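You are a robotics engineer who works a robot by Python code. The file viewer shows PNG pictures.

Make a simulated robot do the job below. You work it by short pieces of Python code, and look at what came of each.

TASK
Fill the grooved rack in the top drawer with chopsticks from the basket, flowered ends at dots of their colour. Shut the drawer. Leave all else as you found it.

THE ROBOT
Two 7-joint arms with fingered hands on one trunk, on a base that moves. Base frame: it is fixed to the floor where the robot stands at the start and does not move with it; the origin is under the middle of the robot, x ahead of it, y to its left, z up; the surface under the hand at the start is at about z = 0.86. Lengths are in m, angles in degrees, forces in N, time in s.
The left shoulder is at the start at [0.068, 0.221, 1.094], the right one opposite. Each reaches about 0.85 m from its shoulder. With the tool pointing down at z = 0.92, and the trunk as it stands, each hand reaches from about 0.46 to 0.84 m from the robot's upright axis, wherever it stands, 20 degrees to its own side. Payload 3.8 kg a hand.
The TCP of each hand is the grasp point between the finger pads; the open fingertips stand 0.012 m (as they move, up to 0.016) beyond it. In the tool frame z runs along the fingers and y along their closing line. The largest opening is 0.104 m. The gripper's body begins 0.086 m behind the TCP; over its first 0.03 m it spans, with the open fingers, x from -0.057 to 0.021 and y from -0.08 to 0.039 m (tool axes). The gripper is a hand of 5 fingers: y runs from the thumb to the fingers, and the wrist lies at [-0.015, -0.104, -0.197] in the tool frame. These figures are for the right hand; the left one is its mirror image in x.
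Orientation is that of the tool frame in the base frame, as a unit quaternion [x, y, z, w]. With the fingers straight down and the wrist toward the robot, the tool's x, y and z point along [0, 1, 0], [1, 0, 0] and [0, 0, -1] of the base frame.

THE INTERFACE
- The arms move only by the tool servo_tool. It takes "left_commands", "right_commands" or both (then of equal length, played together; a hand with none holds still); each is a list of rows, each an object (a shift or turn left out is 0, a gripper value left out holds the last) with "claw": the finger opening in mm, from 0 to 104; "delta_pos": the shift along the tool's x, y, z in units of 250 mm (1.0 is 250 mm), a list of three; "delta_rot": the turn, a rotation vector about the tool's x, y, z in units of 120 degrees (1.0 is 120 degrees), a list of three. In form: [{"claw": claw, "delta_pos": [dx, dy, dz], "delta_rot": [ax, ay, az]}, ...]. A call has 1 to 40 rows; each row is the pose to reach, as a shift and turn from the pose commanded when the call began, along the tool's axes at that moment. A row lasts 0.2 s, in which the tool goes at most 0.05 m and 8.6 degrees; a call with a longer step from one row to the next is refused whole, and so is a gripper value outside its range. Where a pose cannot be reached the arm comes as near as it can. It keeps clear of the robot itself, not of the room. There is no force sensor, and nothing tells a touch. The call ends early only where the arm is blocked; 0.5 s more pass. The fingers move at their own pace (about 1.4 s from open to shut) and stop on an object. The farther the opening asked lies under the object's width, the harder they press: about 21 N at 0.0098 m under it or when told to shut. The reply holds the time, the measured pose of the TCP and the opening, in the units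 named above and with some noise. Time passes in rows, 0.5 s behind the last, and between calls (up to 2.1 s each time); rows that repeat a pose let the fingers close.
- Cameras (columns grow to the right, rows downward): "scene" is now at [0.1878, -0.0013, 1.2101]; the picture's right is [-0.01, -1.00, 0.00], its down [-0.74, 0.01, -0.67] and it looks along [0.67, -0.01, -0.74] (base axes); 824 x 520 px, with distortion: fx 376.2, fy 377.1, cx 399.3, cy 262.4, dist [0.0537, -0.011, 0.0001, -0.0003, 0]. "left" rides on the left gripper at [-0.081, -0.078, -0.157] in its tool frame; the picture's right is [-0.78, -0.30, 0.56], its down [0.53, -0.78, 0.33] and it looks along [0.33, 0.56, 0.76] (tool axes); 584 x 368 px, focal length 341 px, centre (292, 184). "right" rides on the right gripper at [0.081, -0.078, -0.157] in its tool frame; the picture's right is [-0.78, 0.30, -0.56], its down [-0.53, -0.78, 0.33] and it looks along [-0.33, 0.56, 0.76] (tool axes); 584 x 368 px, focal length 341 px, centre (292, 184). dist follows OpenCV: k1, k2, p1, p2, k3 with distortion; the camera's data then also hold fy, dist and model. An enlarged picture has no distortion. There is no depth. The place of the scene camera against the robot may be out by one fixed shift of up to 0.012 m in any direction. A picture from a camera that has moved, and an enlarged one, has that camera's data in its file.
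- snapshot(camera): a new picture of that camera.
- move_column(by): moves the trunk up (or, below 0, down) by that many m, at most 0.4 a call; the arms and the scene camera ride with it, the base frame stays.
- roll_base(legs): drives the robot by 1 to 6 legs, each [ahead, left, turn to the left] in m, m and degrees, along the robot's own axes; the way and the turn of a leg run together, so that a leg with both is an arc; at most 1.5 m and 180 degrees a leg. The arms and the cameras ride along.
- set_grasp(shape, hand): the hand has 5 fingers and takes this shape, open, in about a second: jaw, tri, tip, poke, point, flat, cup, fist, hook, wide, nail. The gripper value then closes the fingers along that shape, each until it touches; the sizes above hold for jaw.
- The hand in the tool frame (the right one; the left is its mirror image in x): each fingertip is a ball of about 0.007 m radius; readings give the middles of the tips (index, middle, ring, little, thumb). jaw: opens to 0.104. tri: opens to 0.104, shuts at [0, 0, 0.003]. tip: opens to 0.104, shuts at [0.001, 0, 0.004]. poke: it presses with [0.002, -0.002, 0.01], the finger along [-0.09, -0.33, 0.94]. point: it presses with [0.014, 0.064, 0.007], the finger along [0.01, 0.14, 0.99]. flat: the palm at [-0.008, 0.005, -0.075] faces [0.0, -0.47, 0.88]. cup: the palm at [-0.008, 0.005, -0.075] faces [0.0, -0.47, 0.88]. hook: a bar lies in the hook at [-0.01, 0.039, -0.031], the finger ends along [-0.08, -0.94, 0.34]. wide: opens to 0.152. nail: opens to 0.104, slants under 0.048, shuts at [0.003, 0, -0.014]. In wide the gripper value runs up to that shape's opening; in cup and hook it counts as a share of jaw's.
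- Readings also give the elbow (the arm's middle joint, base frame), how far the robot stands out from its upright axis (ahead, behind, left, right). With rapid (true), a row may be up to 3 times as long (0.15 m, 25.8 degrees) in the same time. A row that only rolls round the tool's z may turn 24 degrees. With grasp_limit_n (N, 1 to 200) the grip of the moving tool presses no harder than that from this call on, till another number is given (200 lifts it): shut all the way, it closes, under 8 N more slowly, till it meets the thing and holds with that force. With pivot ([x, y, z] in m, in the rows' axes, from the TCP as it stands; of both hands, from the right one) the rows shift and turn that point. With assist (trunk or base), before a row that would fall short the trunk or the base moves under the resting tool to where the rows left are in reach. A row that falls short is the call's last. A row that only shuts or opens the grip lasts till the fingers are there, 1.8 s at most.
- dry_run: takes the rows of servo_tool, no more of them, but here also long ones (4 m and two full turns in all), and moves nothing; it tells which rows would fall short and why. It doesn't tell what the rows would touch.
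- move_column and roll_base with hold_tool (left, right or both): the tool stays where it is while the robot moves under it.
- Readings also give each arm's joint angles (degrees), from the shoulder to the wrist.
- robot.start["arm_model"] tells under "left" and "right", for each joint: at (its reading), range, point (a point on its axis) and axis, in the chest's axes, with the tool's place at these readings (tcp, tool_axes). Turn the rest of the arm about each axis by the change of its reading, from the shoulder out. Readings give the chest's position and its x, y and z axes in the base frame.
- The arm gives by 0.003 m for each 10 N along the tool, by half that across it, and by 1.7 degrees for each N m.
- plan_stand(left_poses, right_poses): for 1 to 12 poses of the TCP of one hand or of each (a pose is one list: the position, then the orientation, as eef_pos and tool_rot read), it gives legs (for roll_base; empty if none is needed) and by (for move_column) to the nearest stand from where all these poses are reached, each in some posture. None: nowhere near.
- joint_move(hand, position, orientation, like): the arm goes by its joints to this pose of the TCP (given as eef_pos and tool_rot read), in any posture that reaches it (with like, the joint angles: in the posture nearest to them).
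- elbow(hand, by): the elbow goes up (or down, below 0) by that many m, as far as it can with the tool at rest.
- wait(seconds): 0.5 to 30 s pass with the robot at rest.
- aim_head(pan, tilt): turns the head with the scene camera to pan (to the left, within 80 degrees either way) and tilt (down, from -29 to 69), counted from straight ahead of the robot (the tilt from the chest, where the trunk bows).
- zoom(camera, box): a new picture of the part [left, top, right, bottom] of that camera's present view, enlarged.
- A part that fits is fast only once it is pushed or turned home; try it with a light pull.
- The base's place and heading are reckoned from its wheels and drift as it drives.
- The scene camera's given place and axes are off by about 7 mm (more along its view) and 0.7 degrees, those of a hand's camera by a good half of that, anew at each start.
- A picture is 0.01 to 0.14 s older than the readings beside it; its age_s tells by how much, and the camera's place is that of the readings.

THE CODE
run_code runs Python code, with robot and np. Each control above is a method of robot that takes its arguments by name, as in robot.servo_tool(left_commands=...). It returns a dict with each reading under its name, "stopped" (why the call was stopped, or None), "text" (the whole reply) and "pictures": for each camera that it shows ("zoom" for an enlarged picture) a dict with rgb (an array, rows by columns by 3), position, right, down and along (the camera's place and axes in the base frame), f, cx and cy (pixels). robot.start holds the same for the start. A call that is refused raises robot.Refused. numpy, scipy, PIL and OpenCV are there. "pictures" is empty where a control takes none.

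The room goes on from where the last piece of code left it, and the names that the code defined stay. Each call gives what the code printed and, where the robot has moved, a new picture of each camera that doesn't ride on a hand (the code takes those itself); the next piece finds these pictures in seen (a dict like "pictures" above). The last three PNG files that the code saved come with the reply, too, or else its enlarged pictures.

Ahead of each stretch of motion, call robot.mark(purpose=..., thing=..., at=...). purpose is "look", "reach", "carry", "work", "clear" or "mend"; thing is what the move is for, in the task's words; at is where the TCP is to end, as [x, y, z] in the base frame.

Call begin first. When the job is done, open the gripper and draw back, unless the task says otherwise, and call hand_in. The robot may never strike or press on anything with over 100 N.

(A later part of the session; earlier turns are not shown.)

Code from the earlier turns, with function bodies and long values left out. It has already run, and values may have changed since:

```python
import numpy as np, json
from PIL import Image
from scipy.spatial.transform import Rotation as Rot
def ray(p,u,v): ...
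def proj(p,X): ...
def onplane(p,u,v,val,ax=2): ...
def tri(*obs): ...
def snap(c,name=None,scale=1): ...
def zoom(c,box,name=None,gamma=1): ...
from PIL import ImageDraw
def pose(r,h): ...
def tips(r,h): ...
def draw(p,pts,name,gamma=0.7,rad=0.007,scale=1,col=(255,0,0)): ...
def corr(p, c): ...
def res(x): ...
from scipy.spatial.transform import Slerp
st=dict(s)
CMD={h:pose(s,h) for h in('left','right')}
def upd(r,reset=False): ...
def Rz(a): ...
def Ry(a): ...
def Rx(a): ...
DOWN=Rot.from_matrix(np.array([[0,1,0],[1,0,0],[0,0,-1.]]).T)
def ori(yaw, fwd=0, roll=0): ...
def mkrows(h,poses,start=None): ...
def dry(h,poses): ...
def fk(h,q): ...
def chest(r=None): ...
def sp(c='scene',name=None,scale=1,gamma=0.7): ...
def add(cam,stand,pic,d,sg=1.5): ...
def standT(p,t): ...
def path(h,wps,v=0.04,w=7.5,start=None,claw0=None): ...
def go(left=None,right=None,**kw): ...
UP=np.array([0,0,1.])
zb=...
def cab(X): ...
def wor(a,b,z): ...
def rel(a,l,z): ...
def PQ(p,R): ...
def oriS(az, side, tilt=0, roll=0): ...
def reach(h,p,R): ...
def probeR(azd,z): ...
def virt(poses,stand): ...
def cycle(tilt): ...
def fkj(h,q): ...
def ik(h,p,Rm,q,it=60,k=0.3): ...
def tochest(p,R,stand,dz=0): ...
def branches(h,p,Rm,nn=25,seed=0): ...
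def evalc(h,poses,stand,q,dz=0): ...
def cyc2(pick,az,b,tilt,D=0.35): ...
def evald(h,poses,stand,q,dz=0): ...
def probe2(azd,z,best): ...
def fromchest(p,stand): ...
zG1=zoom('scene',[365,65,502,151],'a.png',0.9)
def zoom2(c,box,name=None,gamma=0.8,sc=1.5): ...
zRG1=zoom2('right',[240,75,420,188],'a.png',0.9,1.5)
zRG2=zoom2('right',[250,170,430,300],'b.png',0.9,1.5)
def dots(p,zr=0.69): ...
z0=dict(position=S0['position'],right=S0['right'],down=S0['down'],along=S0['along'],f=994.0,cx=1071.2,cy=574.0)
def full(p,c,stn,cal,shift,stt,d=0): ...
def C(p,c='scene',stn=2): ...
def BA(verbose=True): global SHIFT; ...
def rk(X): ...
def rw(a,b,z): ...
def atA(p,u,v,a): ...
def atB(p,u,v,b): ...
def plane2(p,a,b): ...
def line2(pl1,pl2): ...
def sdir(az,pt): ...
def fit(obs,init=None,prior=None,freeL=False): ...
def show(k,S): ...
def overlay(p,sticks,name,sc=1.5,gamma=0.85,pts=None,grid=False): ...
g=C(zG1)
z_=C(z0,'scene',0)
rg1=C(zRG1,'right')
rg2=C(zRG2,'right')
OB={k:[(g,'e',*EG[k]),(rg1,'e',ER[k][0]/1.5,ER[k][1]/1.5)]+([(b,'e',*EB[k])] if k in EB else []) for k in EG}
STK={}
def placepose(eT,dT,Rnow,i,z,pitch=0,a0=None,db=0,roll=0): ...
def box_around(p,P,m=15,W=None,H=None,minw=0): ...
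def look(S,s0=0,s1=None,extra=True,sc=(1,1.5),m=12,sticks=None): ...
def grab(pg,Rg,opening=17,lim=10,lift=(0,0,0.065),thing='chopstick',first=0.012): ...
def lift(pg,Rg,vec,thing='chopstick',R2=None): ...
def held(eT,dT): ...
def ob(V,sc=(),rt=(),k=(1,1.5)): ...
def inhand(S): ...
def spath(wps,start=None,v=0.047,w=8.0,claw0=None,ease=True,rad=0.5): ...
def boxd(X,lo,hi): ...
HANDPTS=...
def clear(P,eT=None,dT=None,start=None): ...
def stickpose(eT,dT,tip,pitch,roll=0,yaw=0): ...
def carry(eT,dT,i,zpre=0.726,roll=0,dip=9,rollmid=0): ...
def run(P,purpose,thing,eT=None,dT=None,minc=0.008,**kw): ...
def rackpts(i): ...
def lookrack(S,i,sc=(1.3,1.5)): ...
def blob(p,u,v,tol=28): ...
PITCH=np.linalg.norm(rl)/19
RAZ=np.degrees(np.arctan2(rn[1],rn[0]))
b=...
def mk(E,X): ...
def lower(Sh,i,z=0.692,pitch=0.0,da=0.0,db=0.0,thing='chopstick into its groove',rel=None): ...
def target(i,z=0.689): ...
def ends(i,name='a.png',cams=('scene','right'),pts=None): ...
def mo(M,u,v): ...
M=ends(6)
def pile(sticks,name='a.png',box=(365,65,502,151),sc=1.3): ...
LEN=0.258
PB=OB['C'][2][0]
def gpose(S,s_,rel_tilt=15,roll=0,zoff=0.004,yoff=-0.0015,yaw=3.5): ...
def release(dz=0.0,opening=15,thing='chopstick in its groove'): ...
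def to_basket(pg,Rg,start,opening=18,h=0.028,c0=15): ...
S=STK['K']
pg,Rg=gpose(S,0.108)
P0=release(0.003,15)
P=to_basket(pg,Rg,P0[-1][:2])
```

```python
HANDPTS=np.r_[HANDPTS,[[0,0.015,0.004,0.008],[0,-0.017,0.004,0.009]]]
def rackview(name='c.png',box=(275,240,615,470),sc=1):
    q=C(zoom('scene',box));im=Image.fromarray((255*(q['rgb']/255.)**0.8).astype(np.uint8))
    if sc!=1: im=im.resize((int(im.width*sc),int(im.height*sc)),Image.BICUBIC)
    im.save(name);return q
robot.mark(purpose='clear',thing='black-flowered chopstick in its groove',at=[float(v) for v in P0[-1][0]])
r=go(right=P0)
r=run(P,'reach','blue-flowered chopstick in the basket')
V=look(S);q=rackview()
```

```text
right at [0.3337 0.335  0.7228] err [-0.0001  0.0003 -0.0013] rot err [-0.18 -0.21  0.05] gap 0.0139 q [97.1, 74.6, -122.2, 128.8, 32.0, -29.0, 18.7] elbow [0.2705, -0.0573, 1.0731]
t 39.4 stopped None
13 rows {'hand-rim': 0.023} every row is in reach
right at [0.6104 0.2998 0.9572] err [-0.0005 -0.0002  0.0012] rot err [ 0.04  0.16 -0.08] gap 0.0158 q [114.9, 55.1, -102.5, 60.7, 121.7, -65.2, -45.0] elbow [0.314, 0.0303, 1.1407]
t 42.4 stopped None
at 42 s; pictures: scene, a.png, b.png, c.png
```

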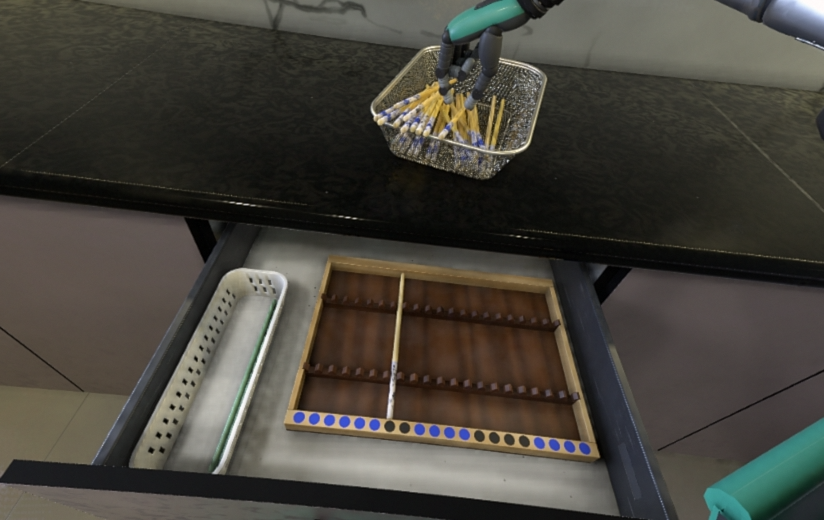

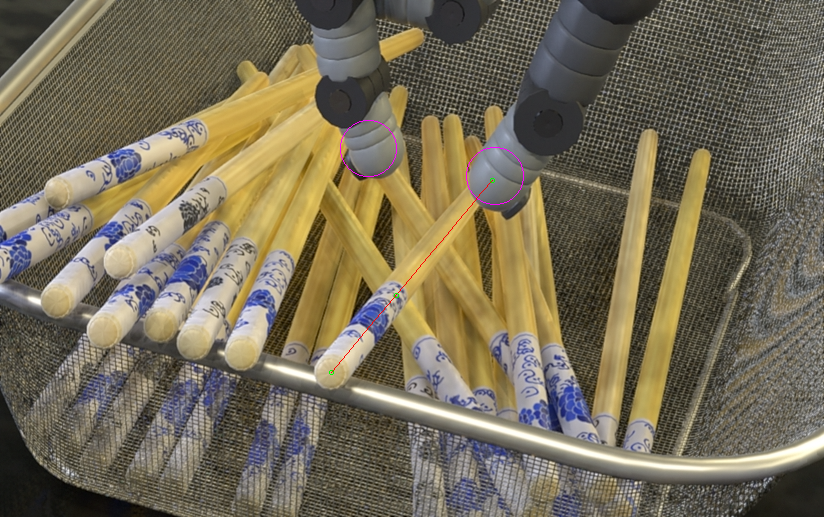

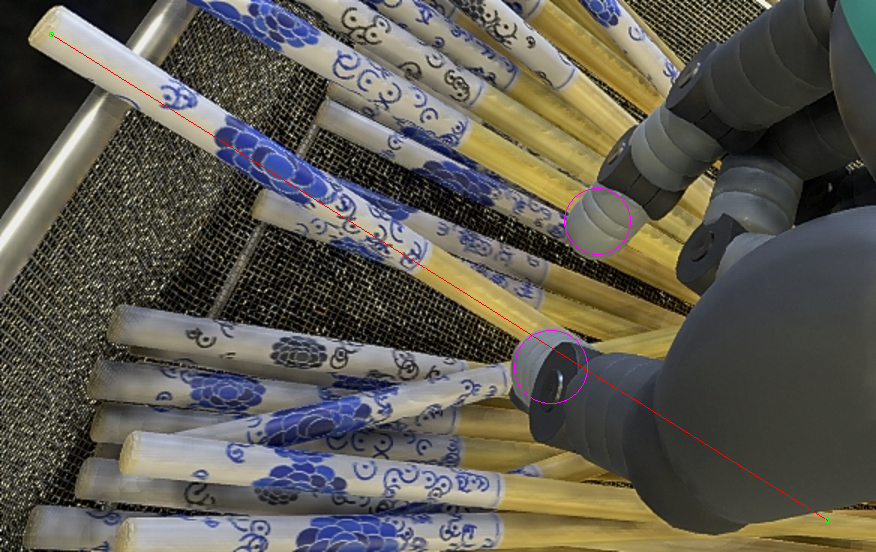

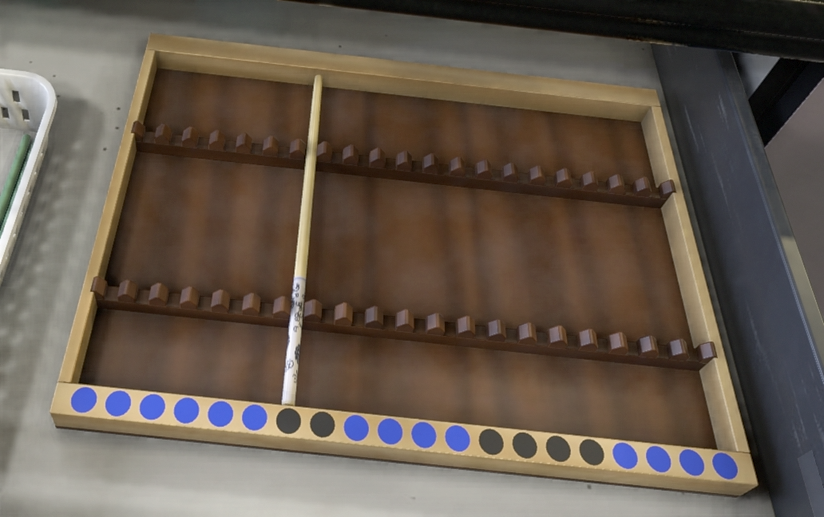

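```python
M=ends(6,'c.png',cams=('scene',))
Image.open('c.png').crop((0,0,800,300)).save('c.png')
M6=M
r=grab(pg,Rg,thing='blue-flowered chopstick')
r=lift(pg,Rg,[-0.02,0,0.07],'blue-flowered chopstick')
eT=Rg.inv().apply(S['e']-pg);dT=Rg.inv().apply(S['d'])
V=look(held(eT,dT))
```

```text
right at [0.61  0.3   0.929] err [-0.0009 -0.      0.001 ] rot err [ 0.14  0.03 -0.08] gap 0.0043 q [111.4, 55.8, -102.0, 61.7, 121.4, -62.2, -46.0] elbow [0.3171, 0.0293, 1.1245]
t 44.7 stopped None
tips [0.0008, 0.009, 0.0039] [0.0005, -0.009, 0.0039]
right at [0.591  0.2999 0.9985] err [ 0.0001 -0.0001  0.0005] rot err [ 0.12 -0.08 -0.08] gap 0.0049 q [121.3, 58.0, -103.1, 67.1, 119.8, -68.1, -39.3] elbow [0.3082, 0.0162, 1.1508]
t 46.3 stopped None
at 46 s; pictures: scene, c.png, a.png, b.png
```

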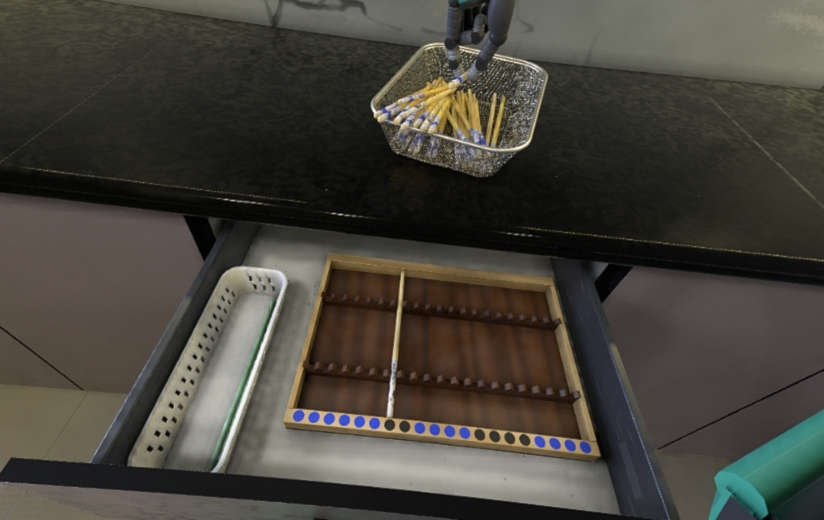

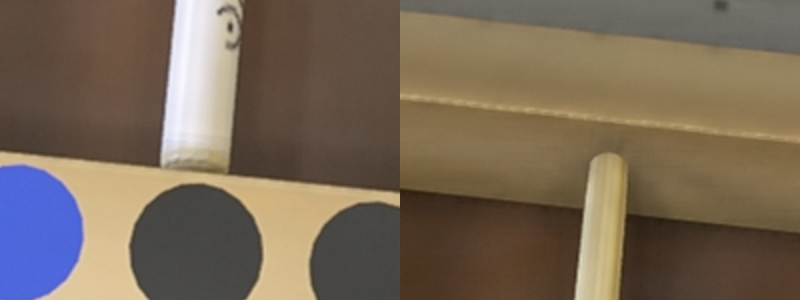

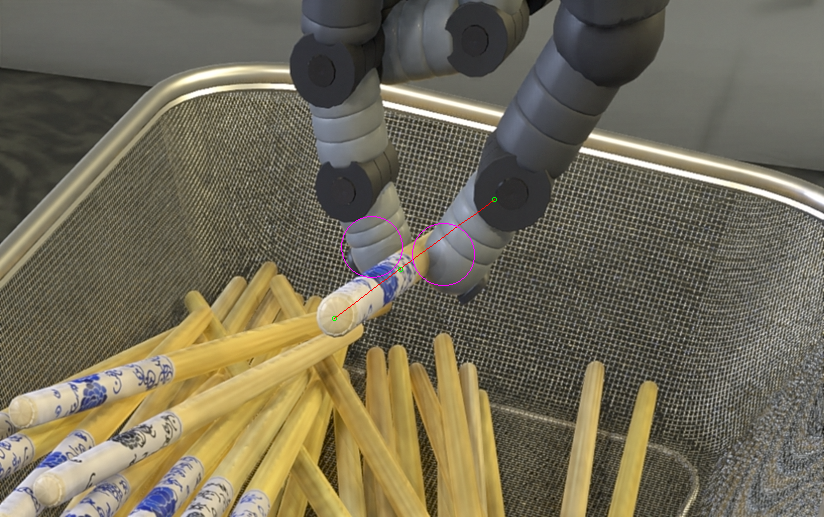

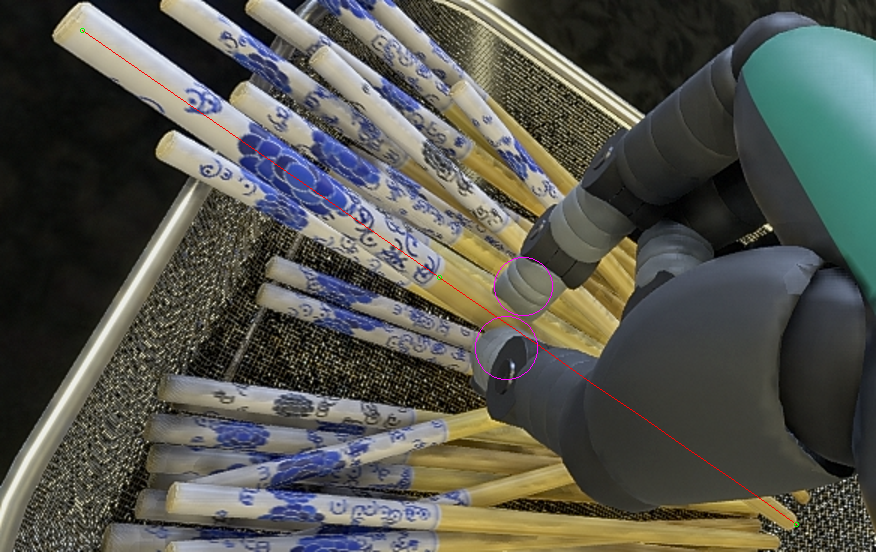

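```python
print('seated tip',rk(onplane(*mo(M6,608,158),0.688)),'end',rk(onplane(*mo(M6,195,165),0.689)))
del STK['K'];DONE={6:'black'}
Sh=fit(ob(V,[('e',336,319),('s',407,266)],[('e',71,22),('s',434,268),('t',793,522)]),held(eT,dT));show('K',Sh);eT,dT=inhand(Sh)
GI=0
r=run(carry(eT,dT,GI,zpre=0.722),'carry','blue-flowered chopstick to its groove',eT,dT)
```

```text
seated tip [ 0.2696 -0.1206  0.688 ] end [ 0.0111 -0.1189  0.689 ]
K end [0.4857 0.3184 1.0227] az -10.9 pitch -14.5 L 0.2580 cost 2.3 tip [0.7309 0.2711 0.9582]
in tool: dir [-0.9643  0.0605  0.2577] yaw 3.6 tilt 14.9 grip at 0.1095 nearest [ 0.0006 -0.0018  0.0028]
16 rows {'hand-rim': 0.031, 'stick-counter': 0.02, 'stick-rim': 0.021} every row is in reach
right at [0.3307 0.4542 0.7224] err [ 0.0007  0.0008 -0.0025] rot err [-0.26  0.14 -0.07] gap 0.005 q [98.9, 48.8, -118.8, 115.6, 38.3, -33.4, 31.6] elbow [0.3271, 0.0593, 1.0732]
t 49.8 stopped None
at 50 s; pictures: scene
```

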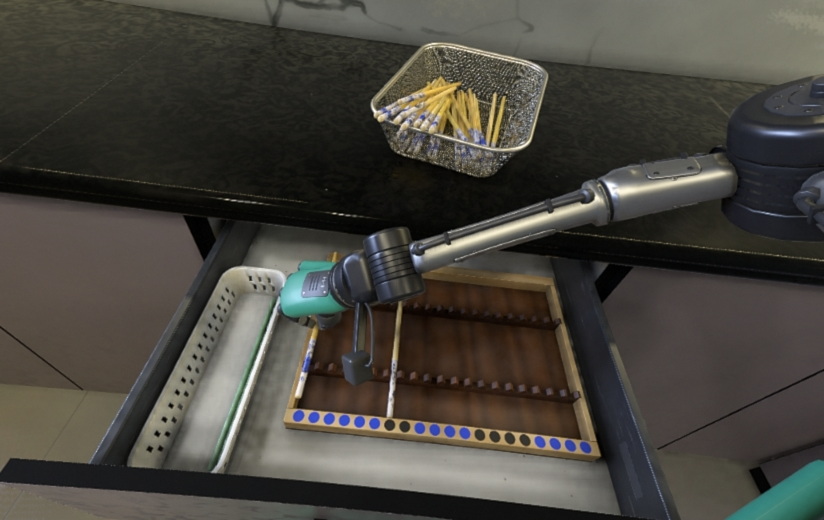

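```python
def heldends():
    p,R=CMD['right'];return [p+R.apply(eT),p+R.apply(eT+dT*LEN)]
M=ends(GI,pts=heldends())
```

```text
at 50 s; pictures: a.png
```

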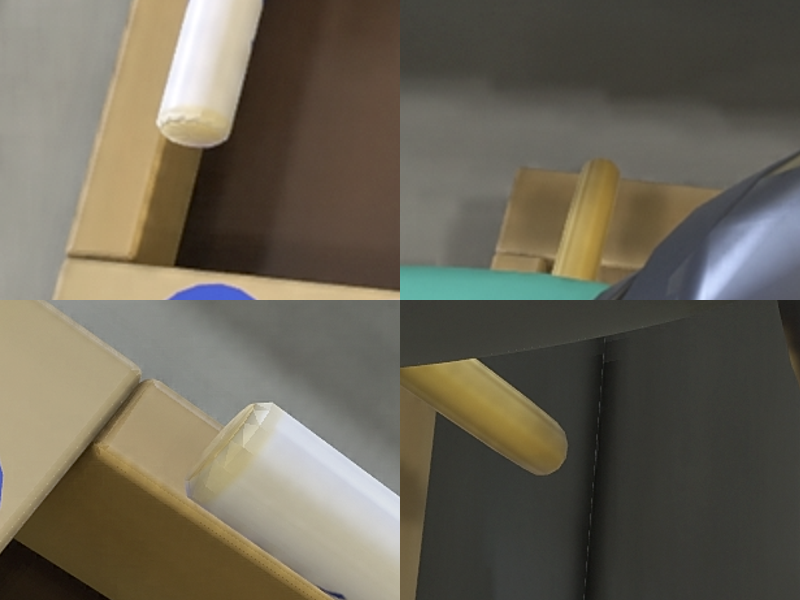

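```python
def meas(M,es,eh,ts,th):
    E,e1=tri(mo(M,*es),mo(M,*eh));X,e2=tri(mo(M,*ts),mo(M,*th))
    S_=fit([(mo(M,*uv)[0],k,*mo(M,*uv)[1:]) for k,uv in(('e',es),('e',eh),('t',ts),('t',th))],mk(E,X))
    print('end',rk(E),e1[0],'tip',rk(X),e2[0],'L',round(np.linalg.norm(X-E),4),'fit',rk(S_['e']),rk(S_['e']+S_['d']*LEN),'cost %.1f'%S_['cost'],'groove b',round(-GI*PITCH,4))
    return S_
LEN=0.259
Sh=meas(M,(193,131),(228,448),(601,163),(556,458));eT,dT=inhand(Sh)
qp=pile({},sc=1.5)
```

```text
end [0.0124 0.0009 0.7234] 0.0004 tip [0.2733 0.0004 0.7151] 0.0007 L 0.261 fit [0.0123 0.0012 0.7223] [ 0.2713 -0.0002  0.7172] cost 2.3 groove b 0.0
in tool: dir [-0.9594  0.0548  0.2766] yaw 3.3 tilt 16.1 grip at 0.1083 nearest [ 0.0012 -0.0012  0.0045]
at 50 s; pictures: a.png
```

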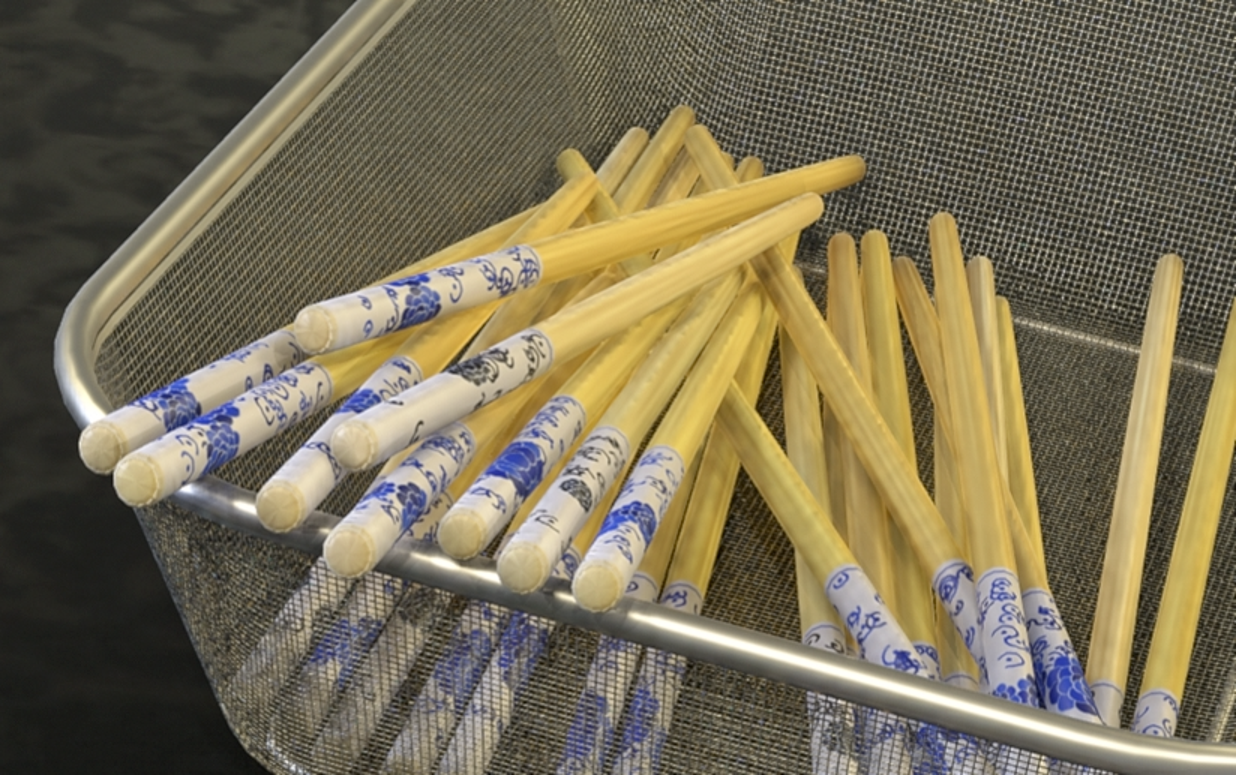

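```python
def so(q,k,L): return [(q,t,(u+.5)/k-.5,(v+.5)/k-.5) for t,u,v in L]
def refit(k,obs,sx=0.004,sz=0.003,spt=1.5):
    S0_=STK[k];pr=lambda e,d:[(e[0]-S0_['e'][0])/sx,(e[2]-S0_['e'][2])/sz,(np.degrees(np.arcsin(d[2]))-S0_['pt'])/spt]
    STK[k]=fit(obs,S0_,pr);show(k,STK[k])
for k,L in dict(A=[('e',98,450),('s',300,343),('o',520,222)],B=[('e',137,482),('s',318,385),('o',470,315)],C=[('e',314,331),('s',530,267),('t',860,168)],D=[('e',280,507),('s',405,372),('t',640,132)],E=[('e',353,445),('s',540,347),('t',817,205)],F=[('e',348,553),('s',458,437),('o',550,378)],G=[('e',461,535),('s',568,412),('o',660,318)],H=[('e',521,567),('s',610,442),('o',725,285)],J=[('e',596,586),('s',664,462),('o',750,295)]).items():
    refit(k,so(qp,1.5,L))
def place_and_next(Sh,i,z,pg,Rg,name,nxt,opening=14,**kw):
    P=lower(Sh,i,z,thing=name+' into its groove',**kw);p,R,_=P[-1]
    r=go(right=P+[(p,R,opening)])
    P0=[(p+UP*0.008,R,opening),(p+UP*0.03,R,opening)]
    if pg is None:
        robot.mark(purpose='clear',thing=name,at=[float(v) for v in P0[-1][0]]);return go(right=P0)
    P=P0[:1]+to_basket(pg,Rg,P0[0][:2],c0=opening)
    return run(P,'reach',nxt+' in the basket')
def to_basket(pg,Rg,start,opening=17,h=0.028,c0=15):
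    p,R=start;q=rk(p);g_=rk(pg);pre=pg+UP*h
    Rm=Rz(RAZ-4)*Ry(0)*Rz(90)*DOWN;Rm2=Slerp([0,1],Rot.concatenate([Rm,Rg]))(0.5)
    bb=lambda u:q[1]+(g_[1]-q[1])*u
    w=[(p+UP*0.03,R,c0,0.035),(rw(0.115,bb(0.15),0.86),Rm,opening),(rw(0.15,bb(0.35),0.93),Rm,opening),(rw(0.27,bb(0.75),1.005),Rm2,opening),(rw(g_[0]-0.035,bb(1),max(1.0,pre[2]+0.025)),Rg,opening),(pre,Rg,opening,0.03)]
    return spath(w,start=start,claw0=c0)
FING=np.array([[0,1,0.004,0.0075,0],[0,1,-0.004,0.0075,0.002],[0,1,-0.012,0.009,0.005],[0,1,-0.025,0.008,0.007],[0,1,0.009,0.003,0.003],[0,-1,0.004,0.0078,0],[0,-1,-0.003,0.008,0.004],[0,-1,-0.011,0.0095,0.009],[0,-1,-0.025,0.009,0.016],[0,-1,0.012,0.003,0.004]])
def fingerclear(k,pg,Rg,opening):
    hy=opening/2000+0.0072
    X=np.c_[FING[:,0],FING[:,1]*(hy+FING[:,4])-0.0012,FING[:,2]];rr=FING[:,3]
    X=np.r_[X,[[-0.012,0.028,-0.028],[-0.012,0.008,-0.026],[-0.03,0.025,-0.033],[-0.03,0.006,-0.032]]];rr=np.r_[rr,[0.009]*4]
    X=pg+Rg.apply(X);out={}
    for j,S_ in STK.items():
        if j==k: continue
        t=np.clip((X-S_['e'])@S_['d'],0,LEN);dd=np.linalg.norm(X-S_['e']-t[:,None]*S_['d'],axis=1)-rr-(0.0038-0.0015*t/LEN)
        if dd.min()<0.005: out[j]=('I' if dd.argmin()<5 else 'T' if dd.argmin()<10 else 'K')+'%.1f'%(dd.min()*1000)
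    return out
for k in'EC':
    for s_ in(0.08,0.095,0.11,0.125,0.14):
        print(k,s_,fingerclear(k,*gpose(STK[k],s_,zoff=0.005),15))
```

```text
A end [0.5252 0.41   0.9526] az -15.9 pitch -11.1 L 0.2590 cost 1.0 tip [0.7697 0.3406 0.9026]
B end [0.5132 0.4024 0.9555] az -14.1 pitch -14.2 L 0.2590 cost 1.3 tip [0.7566 0.341  0.8921]
C end [0.5872 0.3849 0.9459] az -22.4 pitch -12.7 L 0.2590 cost 2.2 tip [0.8207 0.2887 0.8889]
D end [0.5206 0.382  0.9507] az -9.9 pitch -9.3 L 0.2590 cost 3.2 tip [0.7724 0.3381 0.909 ]
E end [0.531  0.3724 0.957 ] az -16.9 pitch -12.7 L 0.2590 cost 0.1 tip [0.7727 0.2989 0.8999]
F end [0.4997 0.3698 0.9574] az -9.1 pitch -15.0 L 0.2590 cost 5.9 tip [0.7467 0.3301 0.8904]
G end [0.5188 0.3544 0.9517] az -9.5 pitch -12.3 L 0.2590 cost 1.4 tip [0.7684 0.3127 0.8965]
H end [0.5106 0.3445 0.9526] az -7.7 pitch -12.7 L 0.2590 cost 0.8 tip [0.761  0.3105 0.8956]
J end [0.5096 0.333  0.9518] az -5.9 pitch -13.1 L 0.2590 cost 1.0 tip [0.7605 0.3071 0.893 ]
E 0.08 {'C': 'I-0.6', 'D': 'I-5.7', 'G': 'T-2.9', 'H': 'T-5.9', 'J': 'T2.4'}
E 0.095 {'C': 'I-1.9', 'D': 'I-5.2', 'G': 'T-1.8', 'H': 'T-3.6', 'J': 'T-0.2'}
E 0.11 {'C': 'I-3.2', 'D': 'I-4.1', 'F': 'I4.7', 'G': 'T-0.4', 'H': 'T-2.8', 'J': 'T-2.7'}
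E 0.125 {'C': 'I-4.5', 'D': 'I-2.5', 'F': 'I4.4', 'G': 'T1.2', 'H': 'T-2.3', 'J': 'T-4.3'}
E 0.14 {'C': 'I-5.8', 'D': 'I-0.8', 'F': 'I4.4', 'G': 'T2.8', 'H': 'T-1.1', 'J': 'T-2.7'}
C 0.08 {'A': 'I-5.1', 'B': 'I3.1', 'D': 'I1.6', 'E': 'T-4.1', 'F': 'T3.0', 'G': 'T0.2'}
C 0.095 {'A': 'I-5.7', 'B': 'I3.0', 'D': 'I-1.6', 'E': 'T-5.4', 'F': 'T4.6', 'G': 'T-2.8', 'H': 'T3.3'}
C 0.11 {'A': 'I-3.9', 'B': 'I3.1', 'D': 'I-4.7', 'E': 'T-6.7', 'G': 'T-4.3', 'H': 'T-0.3'}
C 0.125 {'A': 'I-2.8', 'B': 'I3.5', 'D': 'I-7.7', 'E': 'T-8.0', 'G': 'T-4.2', 'H': 'T-3.9', 'J': 'T2.2'}
C 0.14 {'A': 'I-1.4', 'B': 'I3.9', 'D': 'I-8.2', 'E': 'T-9.2', 'G': 'T-3.7', 'H': 'T-3.7', 'J': 'T-1.6'}
at 50 s; pictures: none, as the robot has not moved
```

```python
S=STK['E'];pg,Rg=gpose(S,0.10,zoff=0.005)
r=place_and_next(Sh,GI,0.7015,pg,Rg,'blue-flowered chopstick','black-flowered chopstick')
DONE[0]='blue'
```

```text
turn [ 0.1 -1.1  0.3] shift [-0.0016 -0.0005 -0.0183]
right at [0.3282 0.4524 0.705 ] err [-0.0002 -0.0003 -0.0012] rot err [-0.16 -0.13  0.08] gap 0.0139 q [94.9, 48.5, -117.9, 114.6, 32.2, -33.6, 33.7] elbow [0.3239, 0.0609, 1.0606]
t 52.1 stopped None
14 rows {'hand-rim': 0.024} every row is in reach
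right at [0.6232 0.3453 0.9674] err [-0.0015 -0.0002 -0.0005] rot err [-0.09  0.06 -0.08] gap 0.0171 q [118.5, 48.2, -107.9, 58.2, 120.4, -59.9, -35.9] elbow [0.3221, 0.0652, 1.1482]
t 55.5 stopped None
at 56 s; pictures: scene
```

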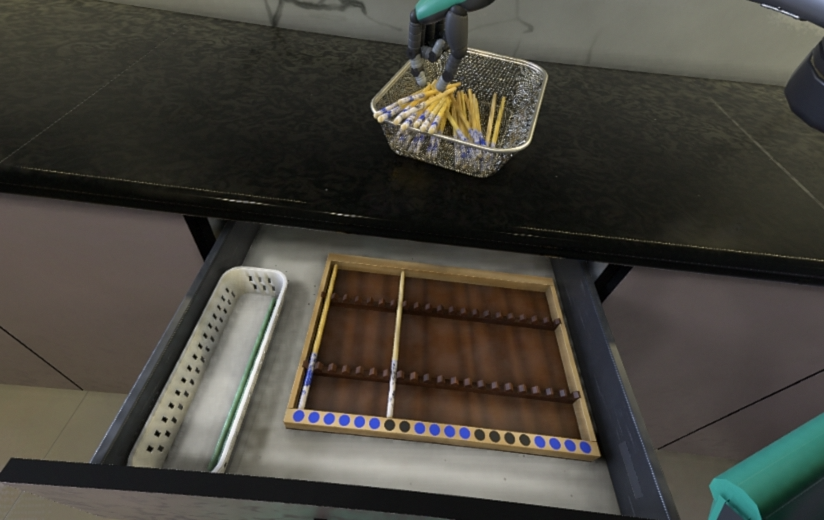

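```python
def pilelook(sticks=None,s1=0.17,box=(365,65,502,151),keys=None,m=8):
    sticks=STK if sticks is None else sticks
    T=tips(st,'right')[[0,4]]
    q=C(zoom('scene',box));overlay(q,sticks,'a.png',1.3)
    p=C(snap('right'),'right');ks=keys or list(sticks)
    P=np.array([STK[k]['e']+STK[k]['d']*s_ for k in ks for s_ in(0,s1)])
    h=C(zoom('right',box_around(p,P,m)),'right');overlay(h,sticks,'b.png',2)
    return q,h
q,h=pilelook()
def seats(ids,name='c.png'):
    W=200;mos=Image.new('RGB',(W*2*len(ids),170));p=C(snap('scene'));out={}
    for n_,i in enumerate(ids):
        for j,X in enumerate([rw(0.012,-i*PITCH,0.689),rw(0.268,-i*PITCH,0.688)]):
            u,v=proj(p,X)[0];q=C(zoom('scene',[u-68,v-43,u+69,v+43]));u,v=proj(q,X)[0]
            im=Image.fromarray((255*(q['rgb']/255.)**0.8).astype(np.uint8)).resize((W,170),Image.BICUBIC,box=(u-W/3,v-170/3,u+W/3,v+170/3))
            d=ImageDraw.Draw(im);d.point([(100,85)],fill=(255,0,0));d.ellipse([98,83,102,87],outline=(255,0,0));d.text((2,2),str(i),fill=(0,255,255));mos.paste(im,(W*(2*n_+j),0))
    mos.save(name)
seats([0,6])
```

```text
at 56 s; pictures: a.png, b.png, c.png
```

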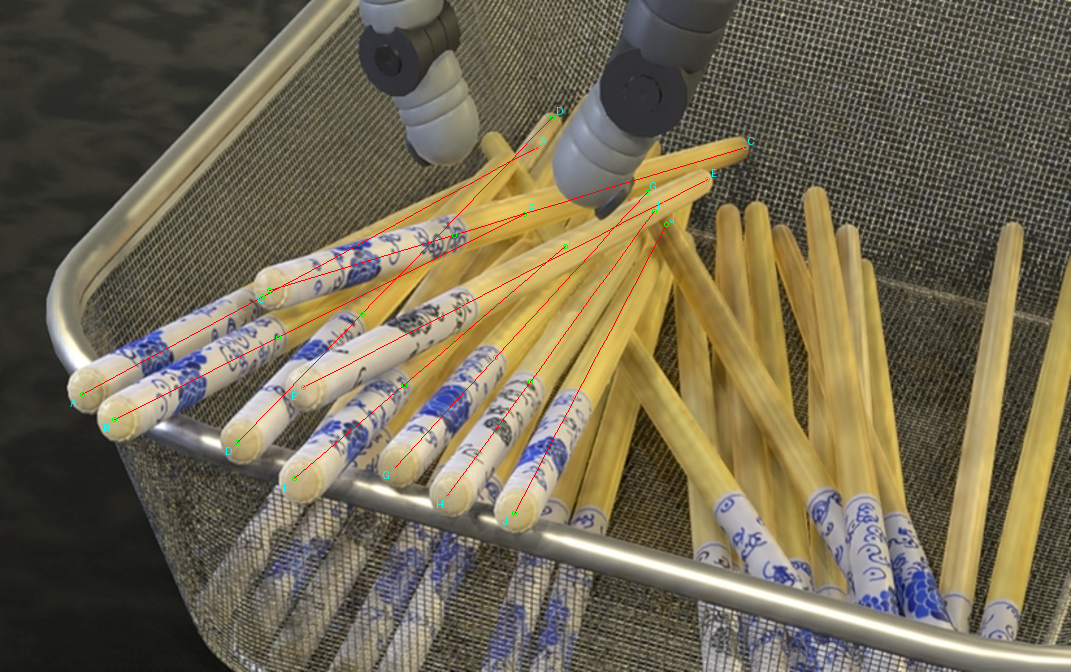

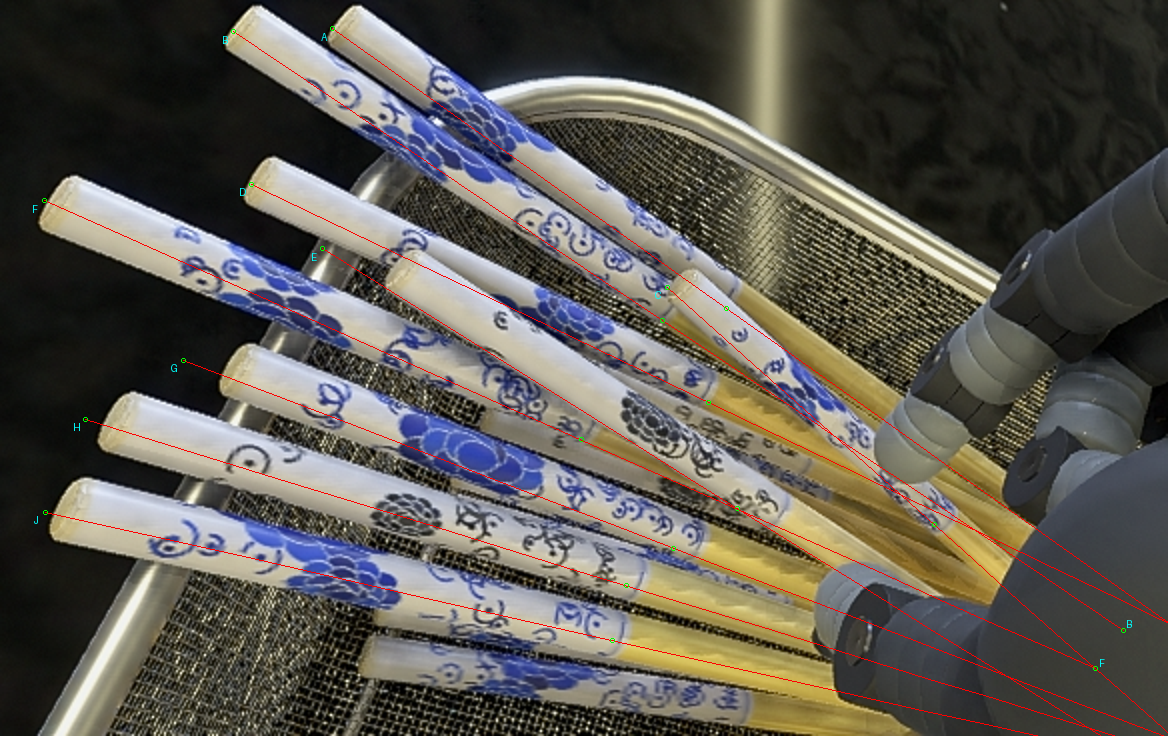

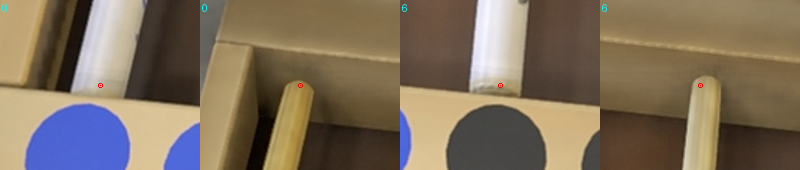

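```python
SC=dict(A=[('e',98,450),('s',300,343),('o',520,222)],B=[('e',137,482),('s',318,385),('o',470,315)],C=[('e',314,331),('s',530,267),('t',860,168)],D=[('e',280,507),('s',405,372),('t',640,132)],E=[('e',353,445),('s',540,347),('t',817,205)],F=[('e',348,553),('s',458,437),('o',550,378)],G=[('e',461,535),('s',568,412),('o',660,318)],H=[('e',521,567),('s',610,442),('o',725,285)],J=[('e',596,586),('s',664,462),('o',750,295)])
HC=dict(A=[('e',345,22),('s',735,291),('o',880,400)],B=[('e',243,26),('s',672,313),('o',760,372)],C=[('e',681,285),('s',945,522),('o',1000,570)],D=[('e',261,177),('s',716,387),('o',850,455)],E=[('e',404,270),('s',787,514),('o',900,580)],F=[('e',57,204),('s',596,433),('o',700,480)],G=[('e',237,370),('s',706,548),('o',810,583)],H=[('e',116,422),('s',646,582),('o',800,622)],J=[('e',69,510),('s',627,640),('o',820,675)])
for k in SC: STK[k]=fit(so(qp,1.5,SC[k])+so(h,2,HC[k]),STK[k]);show(k,STK[k])
def over(k):
    """sticks that lie over k"""
    S=STK[k];t=np.linspace(0,LEN,80);X=S['e']+t[:,None]*S['d'];out={}
    for j,T in STK.items():
        if j==k: continue
        Y=T['e']+t[:,None]*T['d'];D2=np.linalg.norm(X[:,None,:2]-Y[None,:,:2],axis=2);m=D2<0.005
        if m.any():
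            dz=(Y[None,:,2]-X[:,None,2])[m]
            if dz.max()>0.002: out[j]=(round(t[np.nonzero(m)[0][dz.argmax()]],2),round(dz.max()*1000))
    return out
def fclr(k,pg,Rg,opening):
    c=fingerclear(k,pg,Rg,opening);return min([float(v[1:]) for v in c.values()]+[5]),c
def search(keys,ss=np.arange(0.03,0.16,0.01),opening=13):
    for k in keys:
        res_=[]
        for s_ in ss:
            best=max([(fclr(k,*gpose(STK[k],s_,roll=ro,zoff=0.0055,yoff=-0.0015+dy),opening)[0]-abs(ro)*0.03,ro,dy) for ro in(-30,-15,0,15) for dy in(-0.002,0,0.002)])
            res_.append('%.2f:%.0f(%d,%d)'%(s_,best[0],best[1],best[2]*1000))
        print(k,'under',over(k),' '.join(res_))
search(STK)
def plan_view(name='a.png',keys=None):
    import matplotlib;matplotlib.use('Agg')
try:
    import matplotlib;print('mpl')
except Exception as e: print(e)
```

```text
A end [0.5263 0.4109 0.9531] az -13.6 pitch -13.3 L 0.2590 cost 8.2 tip [0.7714 0.3515 0.8937]
B end [0.5139 0.4029 0.9559] az -12.7 pitch -15.5 L 0.2590 cost 4.2 tip [0.7573 0.348  0.8866]
C end [0.5903 0.3862 0.9449] az -22.6 pitch -12.7 L 0.2590 cost 4.3 tip [0.8235 0.289  0.8878]
D end [0.5214 0.3835 0.9507] az -10.0 pitch -9.2 L 0.2590 cost 16.5 tip [0.7732 0.3391 0.9092]
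E end [0.5432 0.3744 0.9509] az -17.3 pitch -12.4 L 0.2590 cost 9.9 tip [0.7848 0.2992 0.8952]
F end [0.501  0.37   0.9572] az -7.8 pitch -16.5 L 0.2590 cost 8.7 tip [0.7469 0.3362 0.8835]
G end [0.5252 0.3549 0.9489] az -8.5 pitch -13.9 L 0.2590 cost 5.1 tip [0.7739 0.3177 0.8868]
H end [0.5137 0.345  0.9516] az -6.8 pitch -14.7 L 0.2590 cost 5.7 tip [0.7624 0.3153 0.8859]
J end [0.5116 0.3333 0.9512] az -5.5 pitch -14.4 L 0.2590 cost 4.2 tip [0.7613 0.3093 0.8867]
A under {} 0.03:-2(-30,2) 0.04:-1(-30,2) 0.05:-2(-30,2) 0.06:-3(-15,2) 0.07:-4(0,2) 0.08:-5(0,0) 0.09:-6(0,2) 0.10:-7(0,2) 0.11:-6(-30,-2) 0.12:-4(-30,-2) 0.13:-3(-30,-2) 0.14:-2(-30,-2) 0.15:-2(-30,-2)
B under {'C': (np.float64(0.1), 13)} 0.03:-5(-15,-2) 0.04:-4(-30,0) 0.05:-5(-30,0) 0.06:-6(-30,-2) 0.07:-6(-30,-2) 0.08:-7(-30,-2) 0.09:-7(0,0) 0.10:-7(0,2) 0.11:-7(0,2) 0.12:-6(0,0) 0.13:-5(0,0) 0.14:-4(0,0) 0.15:-4(0,0)
C under {} 0.03:-3(0,2) 0.04:-3(0,0) 0.05:-3(0,0) 0.06:-2(0,-2) 0.07:-2(0,-2) 0.08:-2(-30,2) 0.09:-3(-30,0) 0.10:-2(-30,0) 0.11:-2(-30,-2) 0.12:-2(-30,-2) 0.13:-3(-30,-2) 0.14:-4(-30,-2) 0.15:-5(-30,-2)
D under {'C': (np.float64(0.12), 2)} 0.03:-7(0,2) 0.04:-6(0,2) 0.05:-6(0,2) 0.06:-6(0,2) 0.07:-7(0,2) 0.08:-8(-15,0) 0.09:-6(-15,2) 0.10:-5(-15,-2) 0.11:-5(-15,0) 0.12:-4(-15,2) 0.13:-3(0,-2) 0.14:-2(0,-2) 0.15:-2(0,0)
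E under {} 0.03:-4(15,-2) 0.04:-5(15,-2) 0.05:-6(0,-2) 0.06:-6(15,-2) 0.07:-6(15,-2) 0.08:-6(15,0) 0.09:-5(15,2) 0.10:-5(0,2) 0.11:-4(0,2) 0.12:-4(15,2) 0.13:-5(15,2) 0.14:-6(15,2) 0.15:-7(15,2)
F under {'C': (np.float64(0.22), 22), 'E': (np.float64(0.13), 13)} 0.03:-7(-15,2) 0.04:-8(-15,0) 0.05:-8(-30,0) 0.06:-7(-30,0) 0.07:-7(-30,2) 0.08:-7(-30,2) 0.09:-8(-30,2) 0.10:-7(15,-2) 0.11:-7(15,-2) 0.12:-8(15,-2) 0.13:-9(0,-2) 0.14:-7(0,-2) 0.15:-7(0,0)
G under {'C': (np.float64(0.23), 14), 'E': (np.float64(0.17), 10)} 0.03:-8(0,0) 0.04:-8(0,0) 0.05:-8(0,2) 0.06:-8(-15,-2) 0.07:-8(0,0) 0.08:-6(0,0) 0.09:-6(0,0) 0.10:-6(0,0) 0.11:-6(0,0) 0.12:-6(0,-2) 0.13:-6(0,-2) 0.14:-7(0,0) 0.15:-7(0,0)
H under {'C': (np.float64(0.26), 18), 'E': (np.float64(0.23), 15), 'G': (np.float64(0.26), 4)} 0.03:-7(-15,-2) 0.04:-7(-30,2) 0.05:-7(-15,0) 0.06:-7(-15,0) 0.07:-7(15,2) 0.08:-7(15,2) 0.09:-7(15,2) 0.10:-7(15,2) 0.11:-7(15,2) 0.12:-6(-15,0) 0.13:-5(-15,0) 0.14:-5(-15,2) 0.15:-5(-15,2)
J under {'E': (np.float64(0.26), 15)} 0.03:-5(15,-2) 0.04:-5(15,-2) 0.05:-5(15,-2) 0.06:-6(15,-2) 0.07:-6(15,0) 0.08:-6(15,0) 0.09:-5(15,0) 0.10:-6(15,0) 0.11:-6(15,0) 0.12:-6(15,2) 0.13:-6(15,2) 0.14:-6(15,2) 0.15:-6(15,2)
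No module named 'matplotlib'
at 56 s; pictures: none, as the robot has not moved
```

```python
for SLV in(0.082,0.083,0.084,0.085,0.086,0.087):
    print(SLV,round(sum(fit(so(qp,1.5,SC[k])+so(h,2,HC[k]),STK[k])['cost'] for k in SC),1),end='; ')
SLV=0.085
for k in SC: STK[k]=fit(so(qp,1.5,SC[k])+so(h,2,HC[k]),STK[k]);show(k,STK[k])
def section(cases,name='a.png'):
    W=300;K=4200;im=Image.new('RGB',(W*len(cases),240),'white');d=ImageDraw.Draw(im)
    for c_,(k,s_,kw,opening) in enumerate(cases):
        S=STK[k];X0=S['e']+S['d']*s_;l=np.cross(UP,S['d']);l/=np.linalg.norm(l);u=np.cross(S['d'],l)
        px=lambda X:(W*c_+W/2-(X-X0)@l*K,140-(X-X0)@u*K)
        for j,T in STK.items():
            t=((X0-T['e'])@S['d'])/(T['d']@S['d'])
            if -0.005<t<LEN+0.005:
                x,y=px(T['e']+T['d']*t);r_=(0.0038-0.0015*t/LEN)*K
                if W*c_<x<W*(c_+1): d.ellipse([x-r_,y-r_,x+r_,y+r_],fill=(255,200,0) if j==k else (200,200,200),outline='black');d.text((x-3,y-6),j,fill='black')
        pg,Rg=gpose(S,s_,**kw);hy=opening/2000+0.0072
        for f in FING:
            x,y=px(pg+Rg.apply([f[0],f[1]*(hy+f[4])-0.0012,f[2]]));r_=f[3]*K;d.ellipse([x-r_,y-r_,x+r_,y+r_],outline='red')
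        d.text((W*c_+4,225),f'{k} {s_} {kw} {opening}'.replace("'",""),fill='blue');d.line([W*c_,0,W*c_,240],fill='black')
    im.save(name)
section([('C',0.07,dict(zoff=0.0055),13),('C',0.10,dict(zoff=0.0055,roll=-15),13),('C',0.125,dict(zoff=0.0055,roll=-15),13),('E',0.10,dict(zoff=0.0055),13)])
```

```text
0.082 73.9; 0.083 66.8; 0.084 62.0; 0.085 59.5; 0.086 59.3; 0.087 61.4; A end [0.5261 0.4108 0.9531] az -13.3 pitch -13.5 L 0.2590 cost 7.2 tip [0.7712 0.3527 0.8928]
B end [0.5136 0.4029 0.956 ] az -12.5 pitch -15.7 L 0.2590 cost 2.9 tip [0.7571 0.3491 0.8858]
C end [0.5901 0.3863 0.9449] az -22.6 pitch -12.7 L 0.2590 cost 4.1 tip [0.8233 0.289  0.8878]
D end [0.5211 0.3836 0.9506] az -10.0 pitch -9.2 L 0.2590 cost 18.2 tip [0.773  0.3392 0.9092]
E end [0.5431 0.3745 0.9509] az -17.3 pitch -12.4 L 0.2590 cost 9.2 tip [0.7846 0.2993 0.8952]
F end [0.5007 0.37   0.9573] az -7.6 pitch -16.8 L 0.2590 cost 7.3 tip [0.7465 0.3371 0.8823]
G end [0.525  0.3549 0.949 ] az -8.3 pitch -14.2 L 0.2590 cost 3.4 tip [0.7734 0.3187 0.8853]
H end [0.5135 0.3449 0.9517] az -6.6 pitch -15.1 L 0.2590 cost 4.0 tip [0.7619 0.3161 0.8842]
J end [0.5115 0.3333 0.9513] az -5.3 pitch -15.0 L 0.2590 cost 3.1 tip [0.7606 0.31   0.8845]
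at 56 s; pictures: a.png
```

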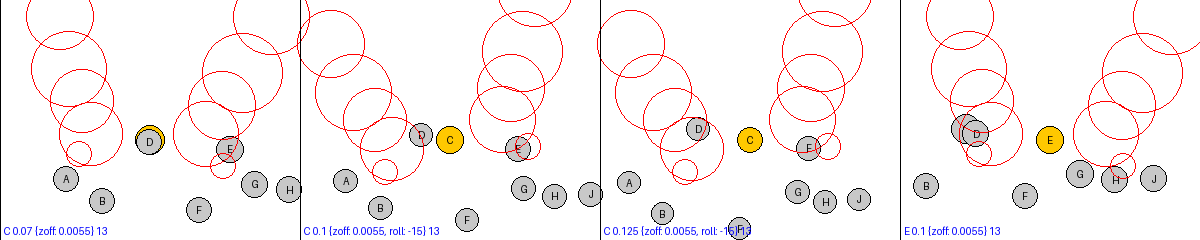

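```python
SC['D']=[('e',280,507),('s',405,372),('o',480,300)]
STK['D']=fit(so(qp,1.5,SC['D'])+so(h,2,HC['D']),STK['D']);show('D',STK['D']);print(proj(qp,STK['D']['e']+STK['D']['d']*LEN)*1.5)
section([('C',0.07,dict(zoff=0.0055),13),('C',0.09,dict(zoff=0.0055,roll=-15),13),('C',0.11,dict(zoff=0.0055,roll=-15),13),('C',0.11,dict(zoff=0.0055,roll=0),13)])
search('CEJA',np.arange(0.06,0.16,0.01))
```

```text
D end [0.5213 0.3826 0.9513] az -7.4 pitch -13.0 L 0.2590 cost 7.2 tip [0.7715 0.35   0.893 ]
[[570.4487 202.0639]]
C under {} 0.06:-2(0,-2) 0.07:-2(0,-2) 0.08:-3(0,-2) 0.09:-3(-15,2) 0.10:-4(-15,2) 0.11:-4(-15,2) 0.12:-2(-30,2) 0.13:-1(-30,2) 0.14:-1(-30,2) 0.15:-1(-30,2)
E under {} 0.06:-4(0,0) 0.07:-4(0,0) 0.08:-4(0,0) 0.09:-3(0,2) 0.10:-3(0,2) 0.11:-4(0,2) 0.12:-4(15,2) 0.13:-5(15,2) 0.14:-6(15,2) 0.15:-6(-30,-2)
J under {'C': (np.float64(0.26), 18), 'E': (np.float64(0.26), 17)} 0.06:-6(15,-2) 0.07:-6(15,0) 0.08:-6(15,0) 0.09:-6(15,0) 0.10:-5(15,0) 0.11:-6(15,0) 0.12:-6(15,0) 0.13:-6(15,2) 0.14:-6(15,2) 0.15:-6(15,2)
A under {} 0.06:-2(-30,2) 0.07:-4(0,2) 0.08:-5(0,0) 0.09:-6(0,2) 0.10:-7(0,2) 0.11:-6(-30,-2) 0.12:-4(-30,-2) 0.13:-4(-30,-2) 0.14:-3(-30,0) 0.15:-3(-30,2)
at 56 s; pictures: a.png
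```

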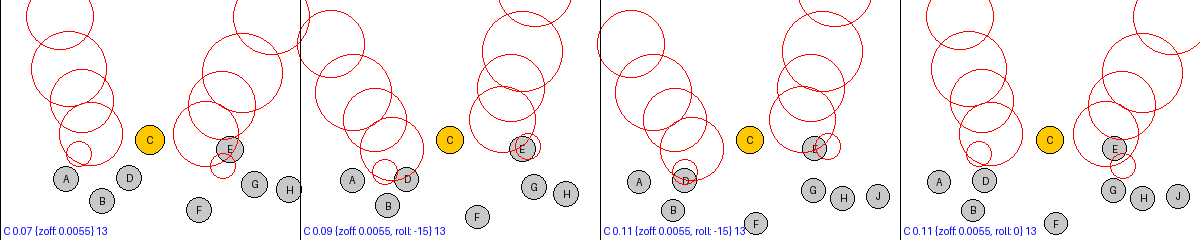

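```python
def grab(pg,Rg,opening=13,lim=10,thing='chopstick',h=0.018):
    p0,R0_=CMD['right'];ax=UP
    off=p0-pg;hor=np.linalg.norm(off[:2]);ang=np.degrees((R0_.inv()*Rg).magnitude())
    P=[]
    if hor>0.005 or ang>3:
        P=path('right',[(pg+ax*min(h,off[2]-0.004) if off[2]>0.012 else pg+ax*h,Rg,opening)],v=0.025,w=7)
        P=[(p,R,opening) for p,R,c in P]
    else: P=[(pg+ax*0.015,Rg,opening)]
    P+=[(pg+ax*0.008,Rg,opening),(pg+ax*0.002,Rg,opening),(pg,Rg,opening),(pg,Rg,0)]
    t=dry('right',P).split('\n')[0]
    assert t.startswith('every'),t
    robot.mark(purpose='reach',thing=thing,at=[float(v) for v in pg])
    r=go(right=P,grasp_limit_n=lim)
    print('tips',r['right_fingertips'][0],r['right_fingertips'][4])
    return r
def pick(k,s_,name,opening=13,lift_vec=(-0.02,0,0.07),**kw):
    global eT,dT,pg,Rg
    S=STK[k];pg,Rg=gpose(S,s_,**kw)
    r=grab(pg,Rg,opening,thing=name)
    eT=Rg.inv().apply(S['e']-pg);dT=Rg.inv().apply(S['d'])
    if r['right_finger_gap']>0.0095 or r['right_finger_gap']<0.0003:
        print('ODD GAP, not lifted');return look(S,max(0,s_-0.05),s_+0.03,m=20)
    r=lift(pg,Rg,lift_vec,name)
    return look(held(eT,dT))
V=pick('C',0.08,'blue-flowered chopstick',opening=12.5,zoff=0.005,yoff=-0.0025)
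```

```text
right at [0.6618 0.3586 0.9302] err [-0.0013 -0.0001 -0.002 ] rot err [-0.1   0.04  0.27] gap 0.001 q [110.8, 38.9, -105.2, 41.5, 121.2, -58.2, -38.2] elbow [0.3298, 0.1147, 1.129]
t 57.7 stopped None
tips [0.0008, 0.0087, 0.0052] [0.0002, -0.0092, 0.0034]
right at [0.6421 0.3599 1.0012] err [-0.001   0.0012 -0.001 ] rot err [-0.1   0.04  0.27] gap 0.0 q [120.3, 41.5, -108.9, 48.5, 120.8, -62.1, -32.1] elbow [0.325, 0.0962, 1.1651]
t 59.3 stopped None
at 59 s; pictures: scene, a.png, b.png
```

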